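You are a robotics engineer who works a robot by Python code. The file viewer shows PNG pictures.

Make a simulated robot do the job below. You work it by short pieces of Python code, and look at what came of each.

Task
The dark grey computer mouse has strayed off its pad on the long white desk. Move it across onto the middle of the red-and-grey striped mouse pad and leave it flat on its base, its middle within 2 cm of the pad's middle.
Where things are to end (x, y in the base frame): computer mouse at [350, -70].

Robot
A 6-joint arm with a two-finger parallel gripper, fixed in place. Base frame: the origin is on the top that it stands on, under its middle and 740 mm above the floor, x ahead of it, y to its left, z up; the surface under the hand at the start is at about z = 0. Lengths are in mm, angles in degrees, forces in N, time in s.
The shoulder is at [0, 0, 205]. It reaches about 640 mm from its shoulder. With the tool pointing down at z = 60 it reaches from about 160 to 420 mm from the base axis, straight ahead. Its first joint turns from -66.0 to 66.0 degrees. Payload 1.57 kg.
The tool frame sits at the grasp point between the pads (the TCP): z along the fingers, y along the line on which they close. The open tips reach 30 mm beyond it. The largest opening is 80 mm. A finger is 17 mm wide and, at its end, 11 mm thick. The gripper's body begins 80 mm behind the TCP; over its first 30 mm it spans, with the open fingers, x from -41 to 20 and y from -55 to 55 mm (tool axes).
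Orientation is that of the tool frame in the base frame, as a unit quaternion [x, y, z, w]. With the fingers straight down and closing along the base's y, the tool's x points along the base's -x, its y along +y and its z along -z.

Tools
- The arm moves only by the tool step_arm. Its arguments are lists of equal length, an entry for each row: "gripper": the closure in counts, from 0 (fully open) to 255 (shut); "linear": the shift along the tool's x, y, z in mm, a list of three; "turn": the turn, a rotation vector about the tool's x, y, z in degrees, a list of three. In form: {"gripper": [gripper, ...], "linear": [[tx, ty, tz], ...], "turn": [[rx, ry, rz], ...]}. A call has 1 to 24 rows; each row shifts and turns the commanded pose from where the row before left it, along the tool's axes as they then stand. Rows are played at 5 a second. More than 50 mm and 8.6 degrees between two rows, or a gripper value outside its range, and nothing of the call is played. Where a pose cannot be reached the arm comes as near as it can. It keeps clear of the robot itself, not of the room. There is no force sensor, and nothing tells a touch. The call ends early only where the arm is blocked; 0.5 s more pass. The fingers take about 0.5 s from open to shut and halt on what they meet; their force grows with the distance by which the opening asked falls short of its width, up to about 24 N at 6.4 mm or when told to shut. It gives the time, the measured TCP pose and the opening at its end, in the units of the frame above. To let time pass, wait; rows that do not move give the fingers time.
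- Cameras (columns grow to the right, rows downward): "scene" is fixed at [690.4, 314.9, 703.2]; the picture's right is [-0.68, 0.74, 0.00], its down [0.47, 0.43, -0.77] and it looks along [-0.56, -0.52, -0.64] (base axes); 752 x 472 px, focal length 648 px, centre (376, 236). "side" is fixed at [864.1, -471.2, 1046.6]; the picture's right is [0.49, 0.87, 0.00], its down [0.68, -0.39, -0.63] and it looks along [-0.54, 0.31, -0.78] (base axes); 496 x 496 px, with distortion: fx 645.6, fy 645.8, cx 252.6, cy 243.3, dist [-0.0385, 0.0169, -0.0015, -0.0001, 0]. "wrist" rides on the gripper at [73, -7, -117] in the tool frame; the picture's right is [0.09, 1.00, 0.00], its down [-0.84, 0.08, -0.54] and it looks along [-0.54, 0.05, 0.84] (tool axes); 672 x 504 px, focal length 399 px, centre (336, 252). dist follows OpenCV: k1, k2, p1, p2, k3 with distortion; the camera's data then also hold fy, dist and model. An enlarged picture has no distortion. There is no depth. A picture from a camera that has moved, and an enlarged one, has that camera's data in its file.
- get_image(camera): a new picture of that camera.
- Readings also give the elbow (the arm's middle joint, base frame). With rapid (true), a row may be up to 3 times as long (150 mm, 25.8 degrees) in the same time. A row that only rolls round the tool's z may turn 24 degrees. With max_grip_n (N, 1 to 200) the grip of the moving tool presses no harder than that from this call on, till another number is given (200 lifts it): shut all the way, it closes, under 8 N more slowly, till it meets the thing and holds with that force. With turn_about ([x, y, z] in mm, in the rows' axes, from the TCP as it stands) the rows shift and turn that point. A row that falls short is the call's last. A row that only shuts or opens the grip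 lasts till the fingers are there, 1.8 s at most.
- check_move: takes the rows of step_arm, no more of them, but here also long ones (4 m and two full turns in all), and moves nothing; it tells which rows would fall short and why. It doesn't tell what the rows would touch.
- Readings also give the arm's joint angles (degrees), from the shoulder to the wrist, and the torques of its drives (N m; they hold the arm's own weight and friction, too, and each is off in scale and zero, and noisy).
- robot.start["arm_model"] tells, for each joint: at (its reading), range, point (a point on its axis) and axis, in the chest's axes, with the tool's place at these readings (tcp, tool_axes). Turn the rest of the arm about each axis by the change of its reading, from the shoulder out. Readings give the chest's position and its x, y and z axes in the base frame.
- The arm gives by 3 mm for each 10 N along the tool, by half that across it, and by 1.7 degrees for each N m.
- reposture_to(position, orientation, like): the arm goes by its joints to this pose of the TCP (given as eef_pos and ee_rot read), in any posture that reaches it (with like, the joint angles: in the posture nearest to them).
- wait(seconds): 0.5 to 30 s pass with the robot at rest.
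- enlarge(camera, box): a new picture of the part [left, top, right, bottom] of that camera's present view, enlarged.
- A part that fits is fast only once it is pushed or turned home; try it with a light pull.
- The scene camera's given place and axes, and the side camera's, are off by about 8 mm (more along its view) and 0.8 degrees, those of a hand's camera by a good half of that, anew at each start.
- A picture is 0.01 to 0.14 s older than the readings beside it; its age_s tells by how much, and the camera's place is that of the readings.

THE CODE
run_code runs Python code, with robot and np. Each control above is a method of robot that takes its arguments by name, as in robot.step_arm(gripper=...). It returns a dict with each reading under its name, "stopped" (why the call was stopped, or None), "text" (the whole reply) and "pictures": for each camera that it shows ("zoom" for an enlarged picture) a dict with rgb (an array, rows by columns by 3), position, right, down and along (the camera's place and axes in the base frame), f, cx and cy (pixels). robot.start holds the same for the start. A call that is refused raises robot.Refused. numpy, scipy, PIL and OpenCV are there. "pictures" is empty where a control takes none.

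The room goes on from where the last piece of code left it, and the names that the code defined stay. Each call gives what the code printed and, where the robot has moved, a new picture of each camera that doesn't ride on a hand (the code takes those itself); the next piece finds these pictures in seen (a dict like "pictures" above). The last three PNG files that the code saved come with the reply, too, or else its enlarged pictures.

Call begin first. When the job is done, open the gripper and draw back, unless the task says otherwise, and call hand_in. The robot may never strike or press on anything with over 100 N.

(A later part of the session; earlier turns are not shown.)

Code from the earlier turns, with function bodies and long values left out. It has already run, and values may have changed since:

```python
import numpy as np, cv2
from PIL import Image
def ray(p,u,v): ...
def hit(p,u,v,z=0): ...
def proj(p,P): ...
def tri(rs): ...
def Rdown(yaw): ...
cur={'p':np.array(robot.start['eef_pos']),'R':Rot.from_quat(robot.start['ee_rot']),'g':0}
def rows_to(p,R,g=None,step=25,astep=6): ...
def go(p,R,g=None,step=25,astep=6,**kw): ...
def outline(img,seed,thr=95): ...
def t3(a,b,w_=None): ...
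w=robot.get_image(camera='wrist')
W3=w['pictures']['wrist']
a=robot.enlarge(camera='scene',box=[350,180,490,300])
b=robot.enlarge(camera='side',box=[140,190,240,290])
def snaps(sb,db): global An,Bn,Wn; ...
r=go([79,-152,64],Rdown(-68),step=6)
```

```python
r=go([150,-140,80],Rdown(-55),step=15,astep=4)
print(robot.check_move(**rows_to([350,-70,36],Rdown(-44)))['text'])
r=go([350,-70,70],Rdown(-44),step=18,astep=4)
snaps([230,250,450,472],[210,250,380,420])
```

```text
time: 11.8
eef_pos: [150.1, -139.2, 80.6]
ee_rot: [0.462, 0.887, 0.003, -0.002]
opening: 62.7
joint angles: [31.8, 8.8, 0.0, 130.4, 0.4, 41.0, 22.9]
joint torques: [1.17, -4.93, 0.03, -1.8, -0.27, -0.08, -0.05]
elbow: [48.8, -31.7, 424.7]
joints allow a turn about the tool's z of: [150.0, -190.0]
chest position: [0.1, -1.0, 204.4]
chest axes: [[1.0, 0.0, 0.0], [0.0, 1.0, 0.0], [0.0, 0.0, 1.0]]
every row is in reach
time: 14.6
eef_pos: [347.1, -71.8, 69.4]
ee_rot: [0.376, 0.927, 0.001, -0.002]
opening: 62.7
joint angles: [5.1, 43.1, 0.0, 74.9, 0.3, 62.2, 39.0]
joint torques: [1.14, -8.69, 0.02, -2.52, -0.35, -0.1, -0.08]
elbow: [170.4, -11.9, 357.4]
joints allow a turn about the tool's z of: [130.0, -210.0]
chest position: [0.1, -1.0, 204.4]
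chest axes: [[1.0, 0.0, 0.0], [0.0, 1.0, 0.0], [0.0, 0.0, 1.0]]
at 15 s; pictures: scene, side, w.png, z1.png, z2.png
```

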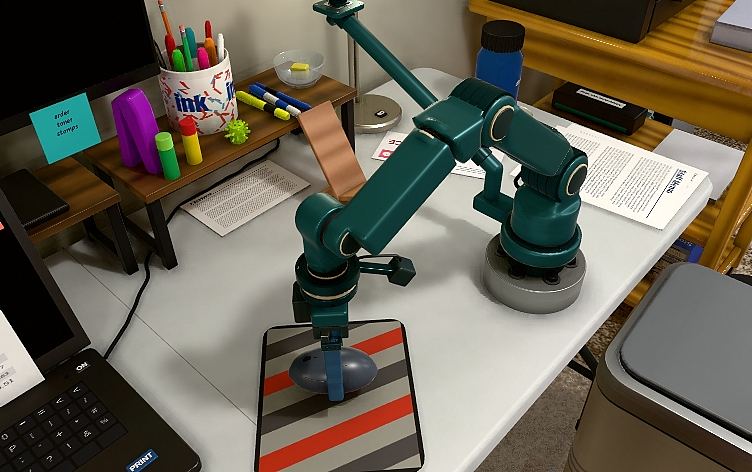

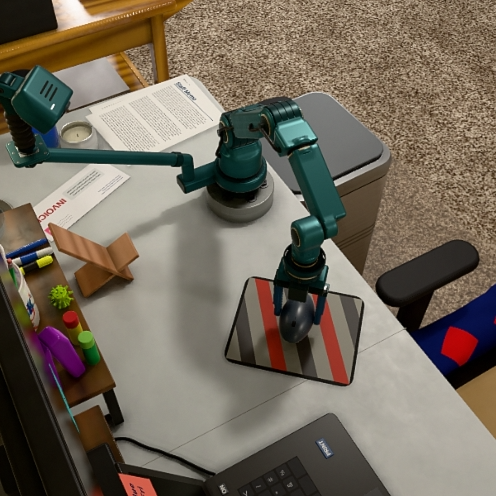

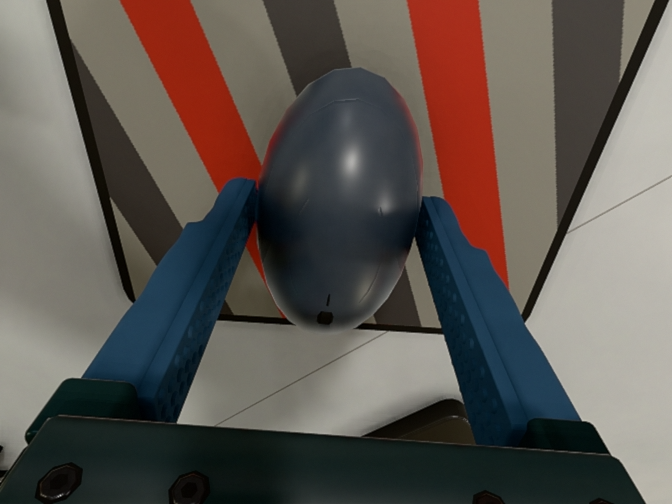

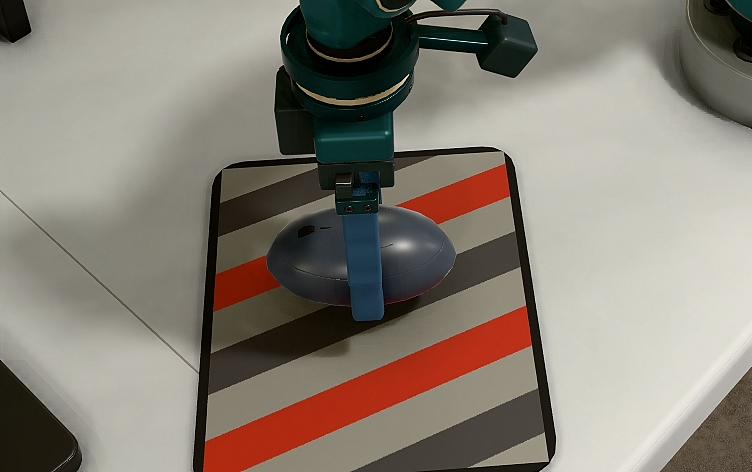

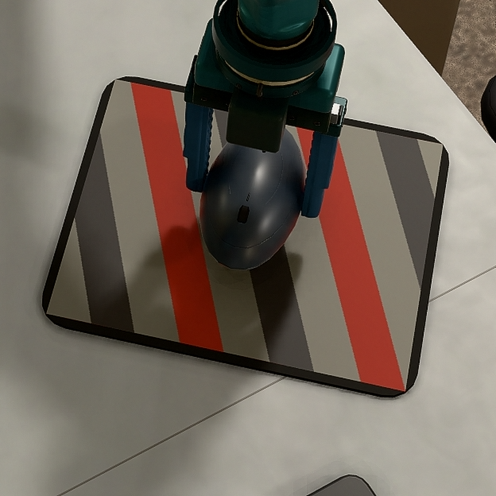

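```python
r=go([350.5,-69.5,44],Rdown(-44),step=7)
r=go([350.5,-69.5,36.5],Rdown(-44),step=2.5)
print(robot.wait(seconds=0.5)['text'])
snaps([270,320,410,440],[250,280,340,370])
```

```text
time: 15.9
eef_pos: [351.0, -70.1, 44.3]
ee_rot: [0.376, 0.926, 0.002, -0.002]
opening: 62.7
joint angles: [5.0, 46.5, 0.0, 76.3, 0.3, 57.3, 39.1]
joint torques: [0.48, -8.3, 0.11, -2.23, -0.42, -0.02, -0.04]
elbow: [179.0, -14.7, 342.2]
joints allow a turn about the tool's z of: [130.0, -210.0]
chest position: [0.1, -1.0, 204.4]
chest axes: [[1.0, 0.0, 0.0], [0.0, 1.0, 0.0], [0.0, 0.0, 1.0]]
time: 16.9
eef_pos: [351.5, -69.7, 37.4]
ee_rot: [0.376, 0.926, 0.002, -0.001]
opening: 62.7
joint angles: [4.8, 47.6, 0.0, 76.5, 0.3, 56.0, 39.2]
joint torques: [0.39, -7.72, 0.08, -2.07, -0.38, -0.11, -0.03]
elbow: [183.1, -14.6, 337.2]
joints allow a turn about the tool's z of: [130.0, -210.0]
chest position: [0.1, -1.0, 204.4]
chest axes: [[1.0, 0.0, 0.0], [0.0, 1.0, 0.0], [0.0, 0.0, 1.0]]
time: 17.4
eef_pos: [351.4, -69.7, 37.3]
ee_rot: [0.376, 0.926, 0.002, -0.002]
opening: 62.7
joint angles: [4.8, 47.7, 0.0, 76.5, 0.3, 56.0, 39.2]
joint torques: [0.56, -8.33, -0.06, -2.46, -0.41, 0.03, -0.03]
elbow: [183.1, -14.6, 337.2]
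chest position: [0.1, -1.0, 204.4]
chest axes: [[1.0, 0.0, 0.0], [0.0, 1.0, 0.0], [0.0, 0.0, 1.0]]
at 17 s; pictures: scene, side, w.png, z1.png, z2.png
```

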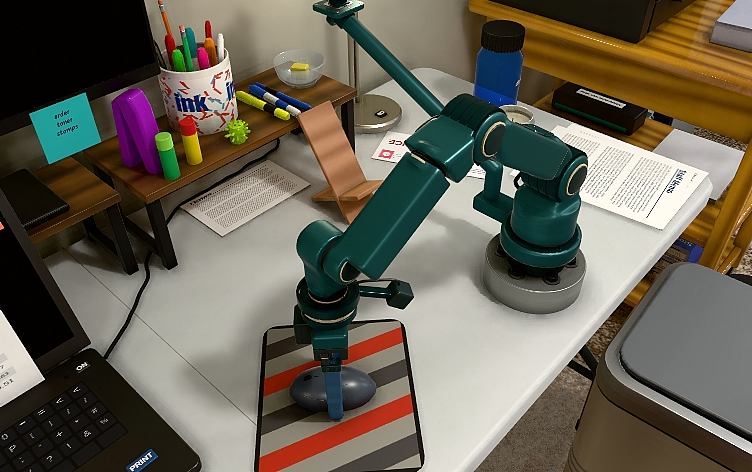

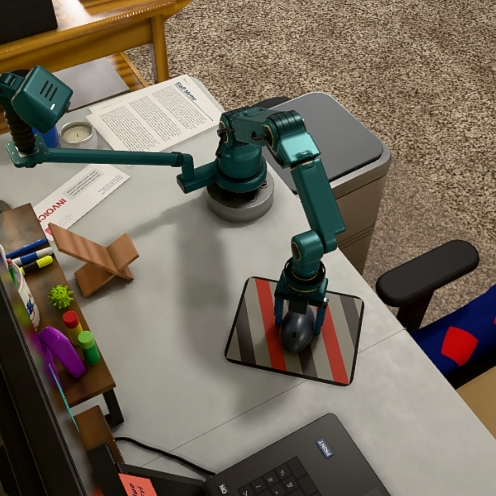

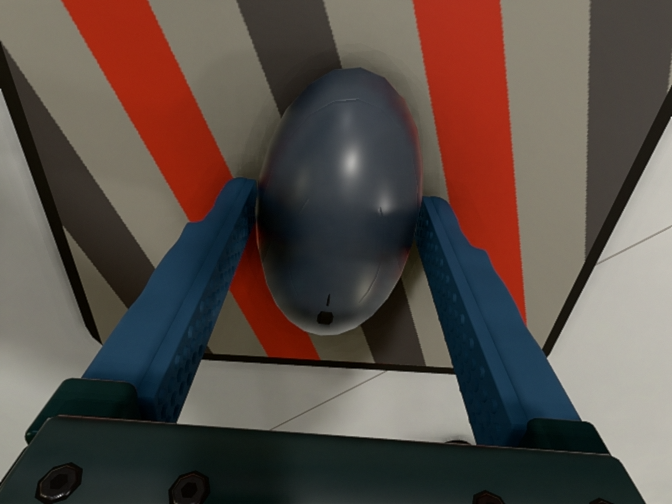

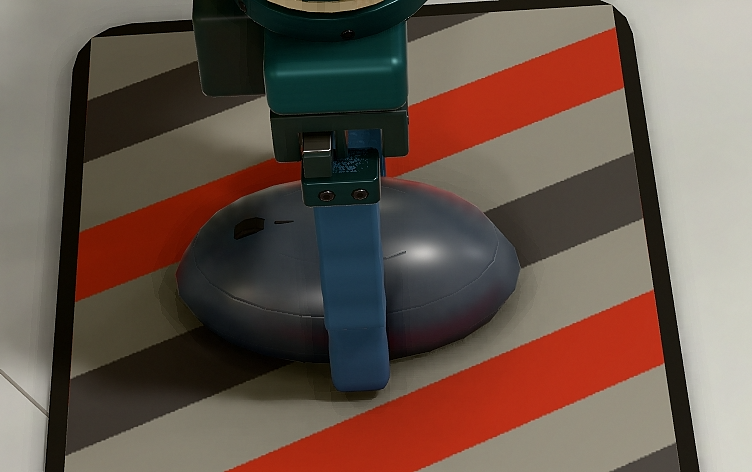

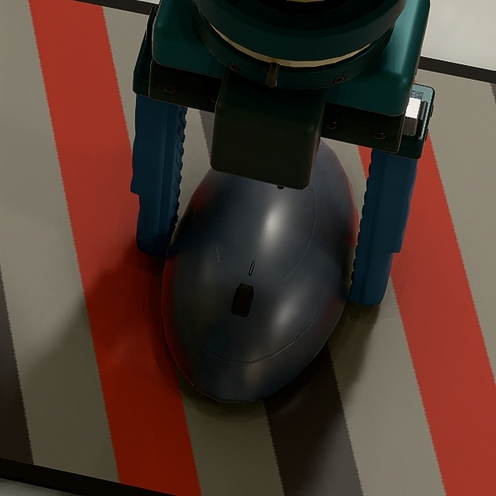

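```python
r=go([350.5,-69.5,35.3],Rdown(-44),step=1)
r=robot.step_arm(gripper=[60,45,30,15,0,0],linear=[[0,0,0]]*6,turn=[[0,0,0]]*6);cur['g']=0;print(r['text'])
assert r['opening']>75
r=go([350.5,-69.5,85],Rdown(-44),step=8)
r=go([335,-60,170],Rdown(-44),step=20)
snaps([230,290,450,472],[210,250,380,420])
```

```text
time: 18.0
eef_pos: [352.4, -70.0, 37.0]
ee_rot: [0.376, 0.927, 0.002, -0.002]
opening: 62.7
joint angles: [4.9, 47.6, 0.0, 76.9, 0.3, 55.5, 39.1]
joint torques: [0.89, -8.5, 0.07, -1.89, -0.55, -0.01, -0.01]
elbow: [181.8, -15.8, 342.7]
joints allow a turn about the tool's z of: [130.0, -210.0]
chest position: [0.1, -1.0, 204.4]
chest axes: [[1.0, 0.0, 0.0], [0.0, 1.0, 0.0], [0.0, 0.0, 1.0]]
time: 19.5
eef_pos: [352.3, -70.1, 37.0]
ee_rot: [0.374, 0.927, 0.003, -0.001]
opening: 79.8
joint angles: [4.9, 47.6, 0.0, 76.9, 0.3, 55.5, 38.9]
joint torques: [0.52, -7.82, 0.04, -2.22, -0.37, 0.01, -0.03]
elbow: [181.8, -15.8, 342.7]
joints allow a turn about the tool's z of: [130.0, -210.0]
chest position: [0.1, -1.0, 204.4]
chest axes: [[1.0, 0.0, 0.0], [0.0, 1.0, 0.0], [0.0, 0.0, 1.0]]
time: 21.4
eef_pos: [350.3, -68.7, 87.0]
ee_rot: [0.374, 0.927, 0.003, 0.0]
opening: 79.8
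joint angles: [4.8, 41.9, 0.0, 72.3, 0.2, 65.8, 39.1]
joint torques: [0.76, -7.34, 0.01, -2.71, -0.43, 0.07, -0.06]
elbow: [167.4, -13.4, 359.5]
joints allow a turn about the tool's z of: [130.0, -210.0]
chest position: [0.1, -1.0, 204.4]
chest axes: [[1.0, 0.0, 0.0], [0.0, 1.0, 0.0], [0.0, 0.0, 1.0]]
time: 22.9
eef_pos: [335.8, -61.4, 171.9]
ee_rot: [0.374, 0.927, 0.003, 0.0]
opening: 79.8
joint angles: [3.7, 33.2, 0.0, 62.6, 0.2, 84.2, 40.3]
joint torques: [0.14, -7.17, -0.02, -2.83, -0.45, 0.1, 0.0]
elbow: [141.5, -8.8, 383.6]
joints allow a turn about the tool's z of: [130.0, -210.0]
chest position: [0.1, -1.0, 204.4]
chest axes: [[1.0, 0.0, 0.0], [0.0, 1.0, 0.0], [0.0, 0.0, 1.0]]
at 23 s; pictures: scene, side, w.png, z1.png, z2.png
```

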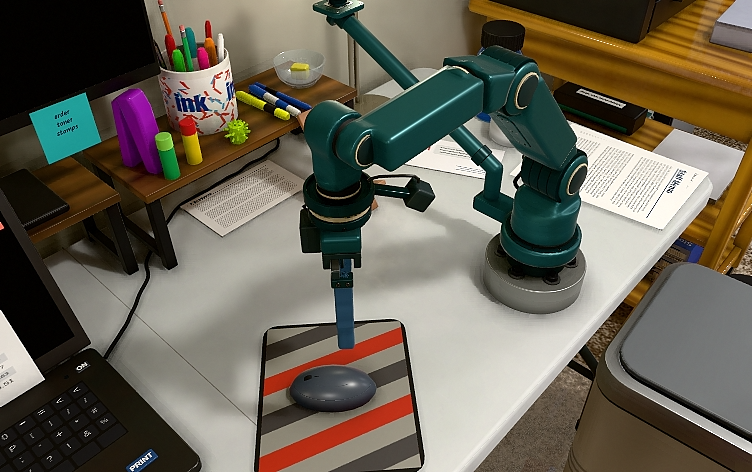

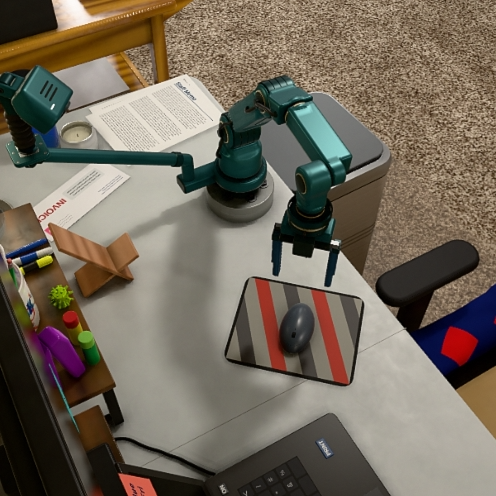

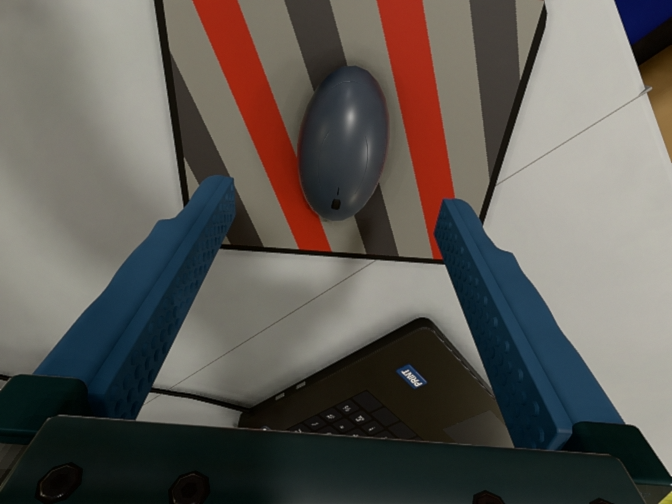

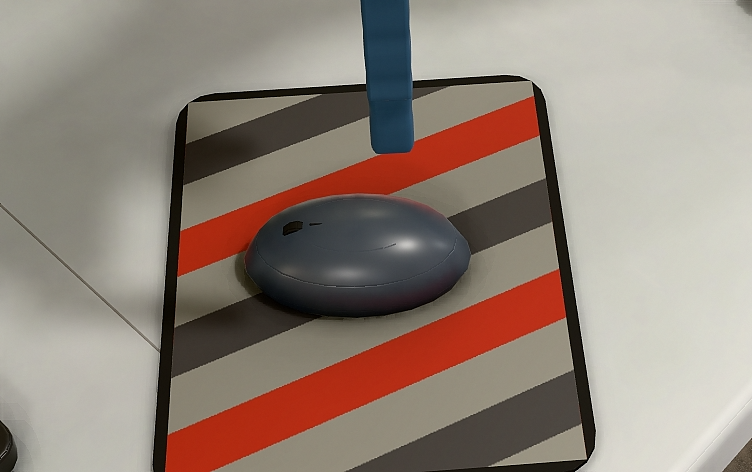

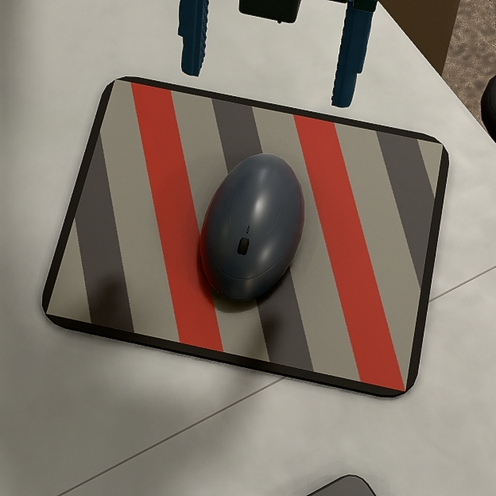

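```python
pc=np.mean([hit(Bn,*q,3) for q in[(114,80),(443,143),(405,391),(47,314)]],0); mc=hit(Bn,251,227,17)
print('side',pc,mc,np.linalg.norm((pc-mc)[:2]))
pc=np.mean([hit(An,*q,3) for q in[(188,102),(532,81),(585,460),(165,485)]],0); mc=hit(An,358,256,19)
print('scene',pc,mc,np.linalg.norm((pc-mc)[:2]))
print('wrist',hit(Wn,343+3,143+1.5,17))
r=go([250,-60,225],Rdown(-15),step=20)
```

```text
side [352.65651196 -86.27256618   3.        ] [360.15177514 -91.95186971  17.        ] 9.403906572543953
scene [342.93298644 -72.51728747   3.        ] [351.57660099 -69.88537184  19.        ] 9.035433162279562
wrist [349.04095834 -64.97940705  17.        ]
time: 24.5
eef_pos: [248.7, -59.6, 225.0]
ee_rot: [0.129, 0.992, 0.002, 0.002]
opening: 79.8
joint angles: [4.5, 8.9, 0.0, 83.9, 0.2, 86.9, 10.3]
joint torques: [1.2, -4.45, 0.04, -2.9, -0.37, 0.09, -0.06]
elbow: [55.2, -4.6, 424.3]
joints allow a turn about the tool's z of: [160.0, -180.0]
chest position: [0.1, -1.0, 204.4]
chest axes: [[1.0, 0.0, 0.0], [0.0, 1.0, 0.0], [0.0, 0.0, 1.0]]
at 24 s; pictures: scene, side
```

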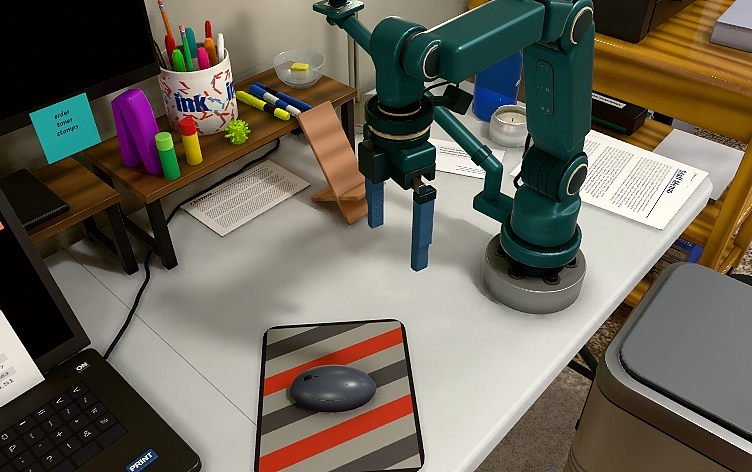

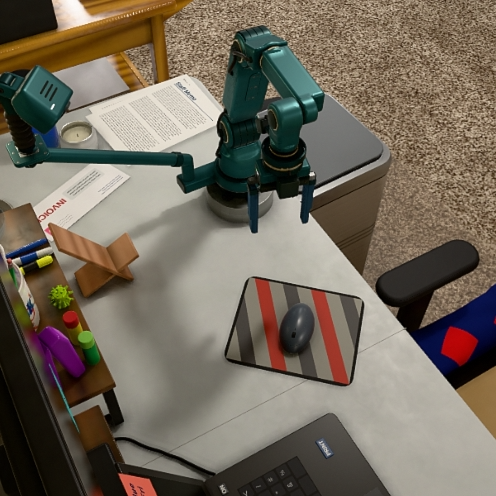

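```python
Wn=robot.get_image(camera='wrist')['pictures']['wrist'];im=Wn['rgb'].copy()
for P in ([350,-70,15],):
    q=proj(Wn,P);cv2.drawMarker(im,tuple(int(round(x)) for x in q),(255,255,0),cv2.MARKER_CROSS,10,1)
Image.fromarray(im).save('w.png')
```

```text
at 24 s; pictures: w.png
```

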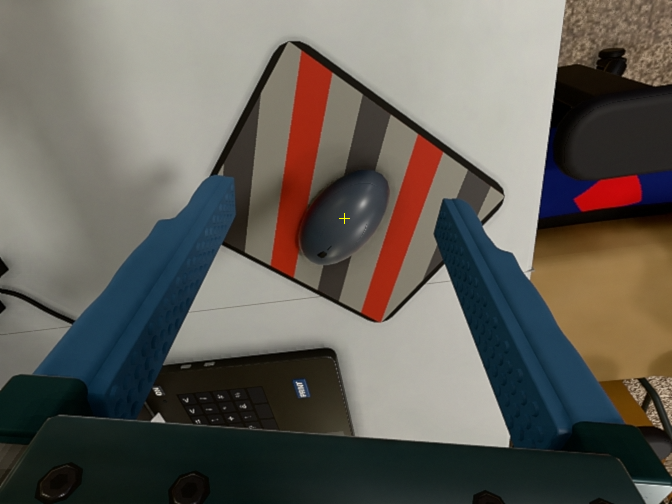

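Request:
hand_in()

```text
Handed in.
```

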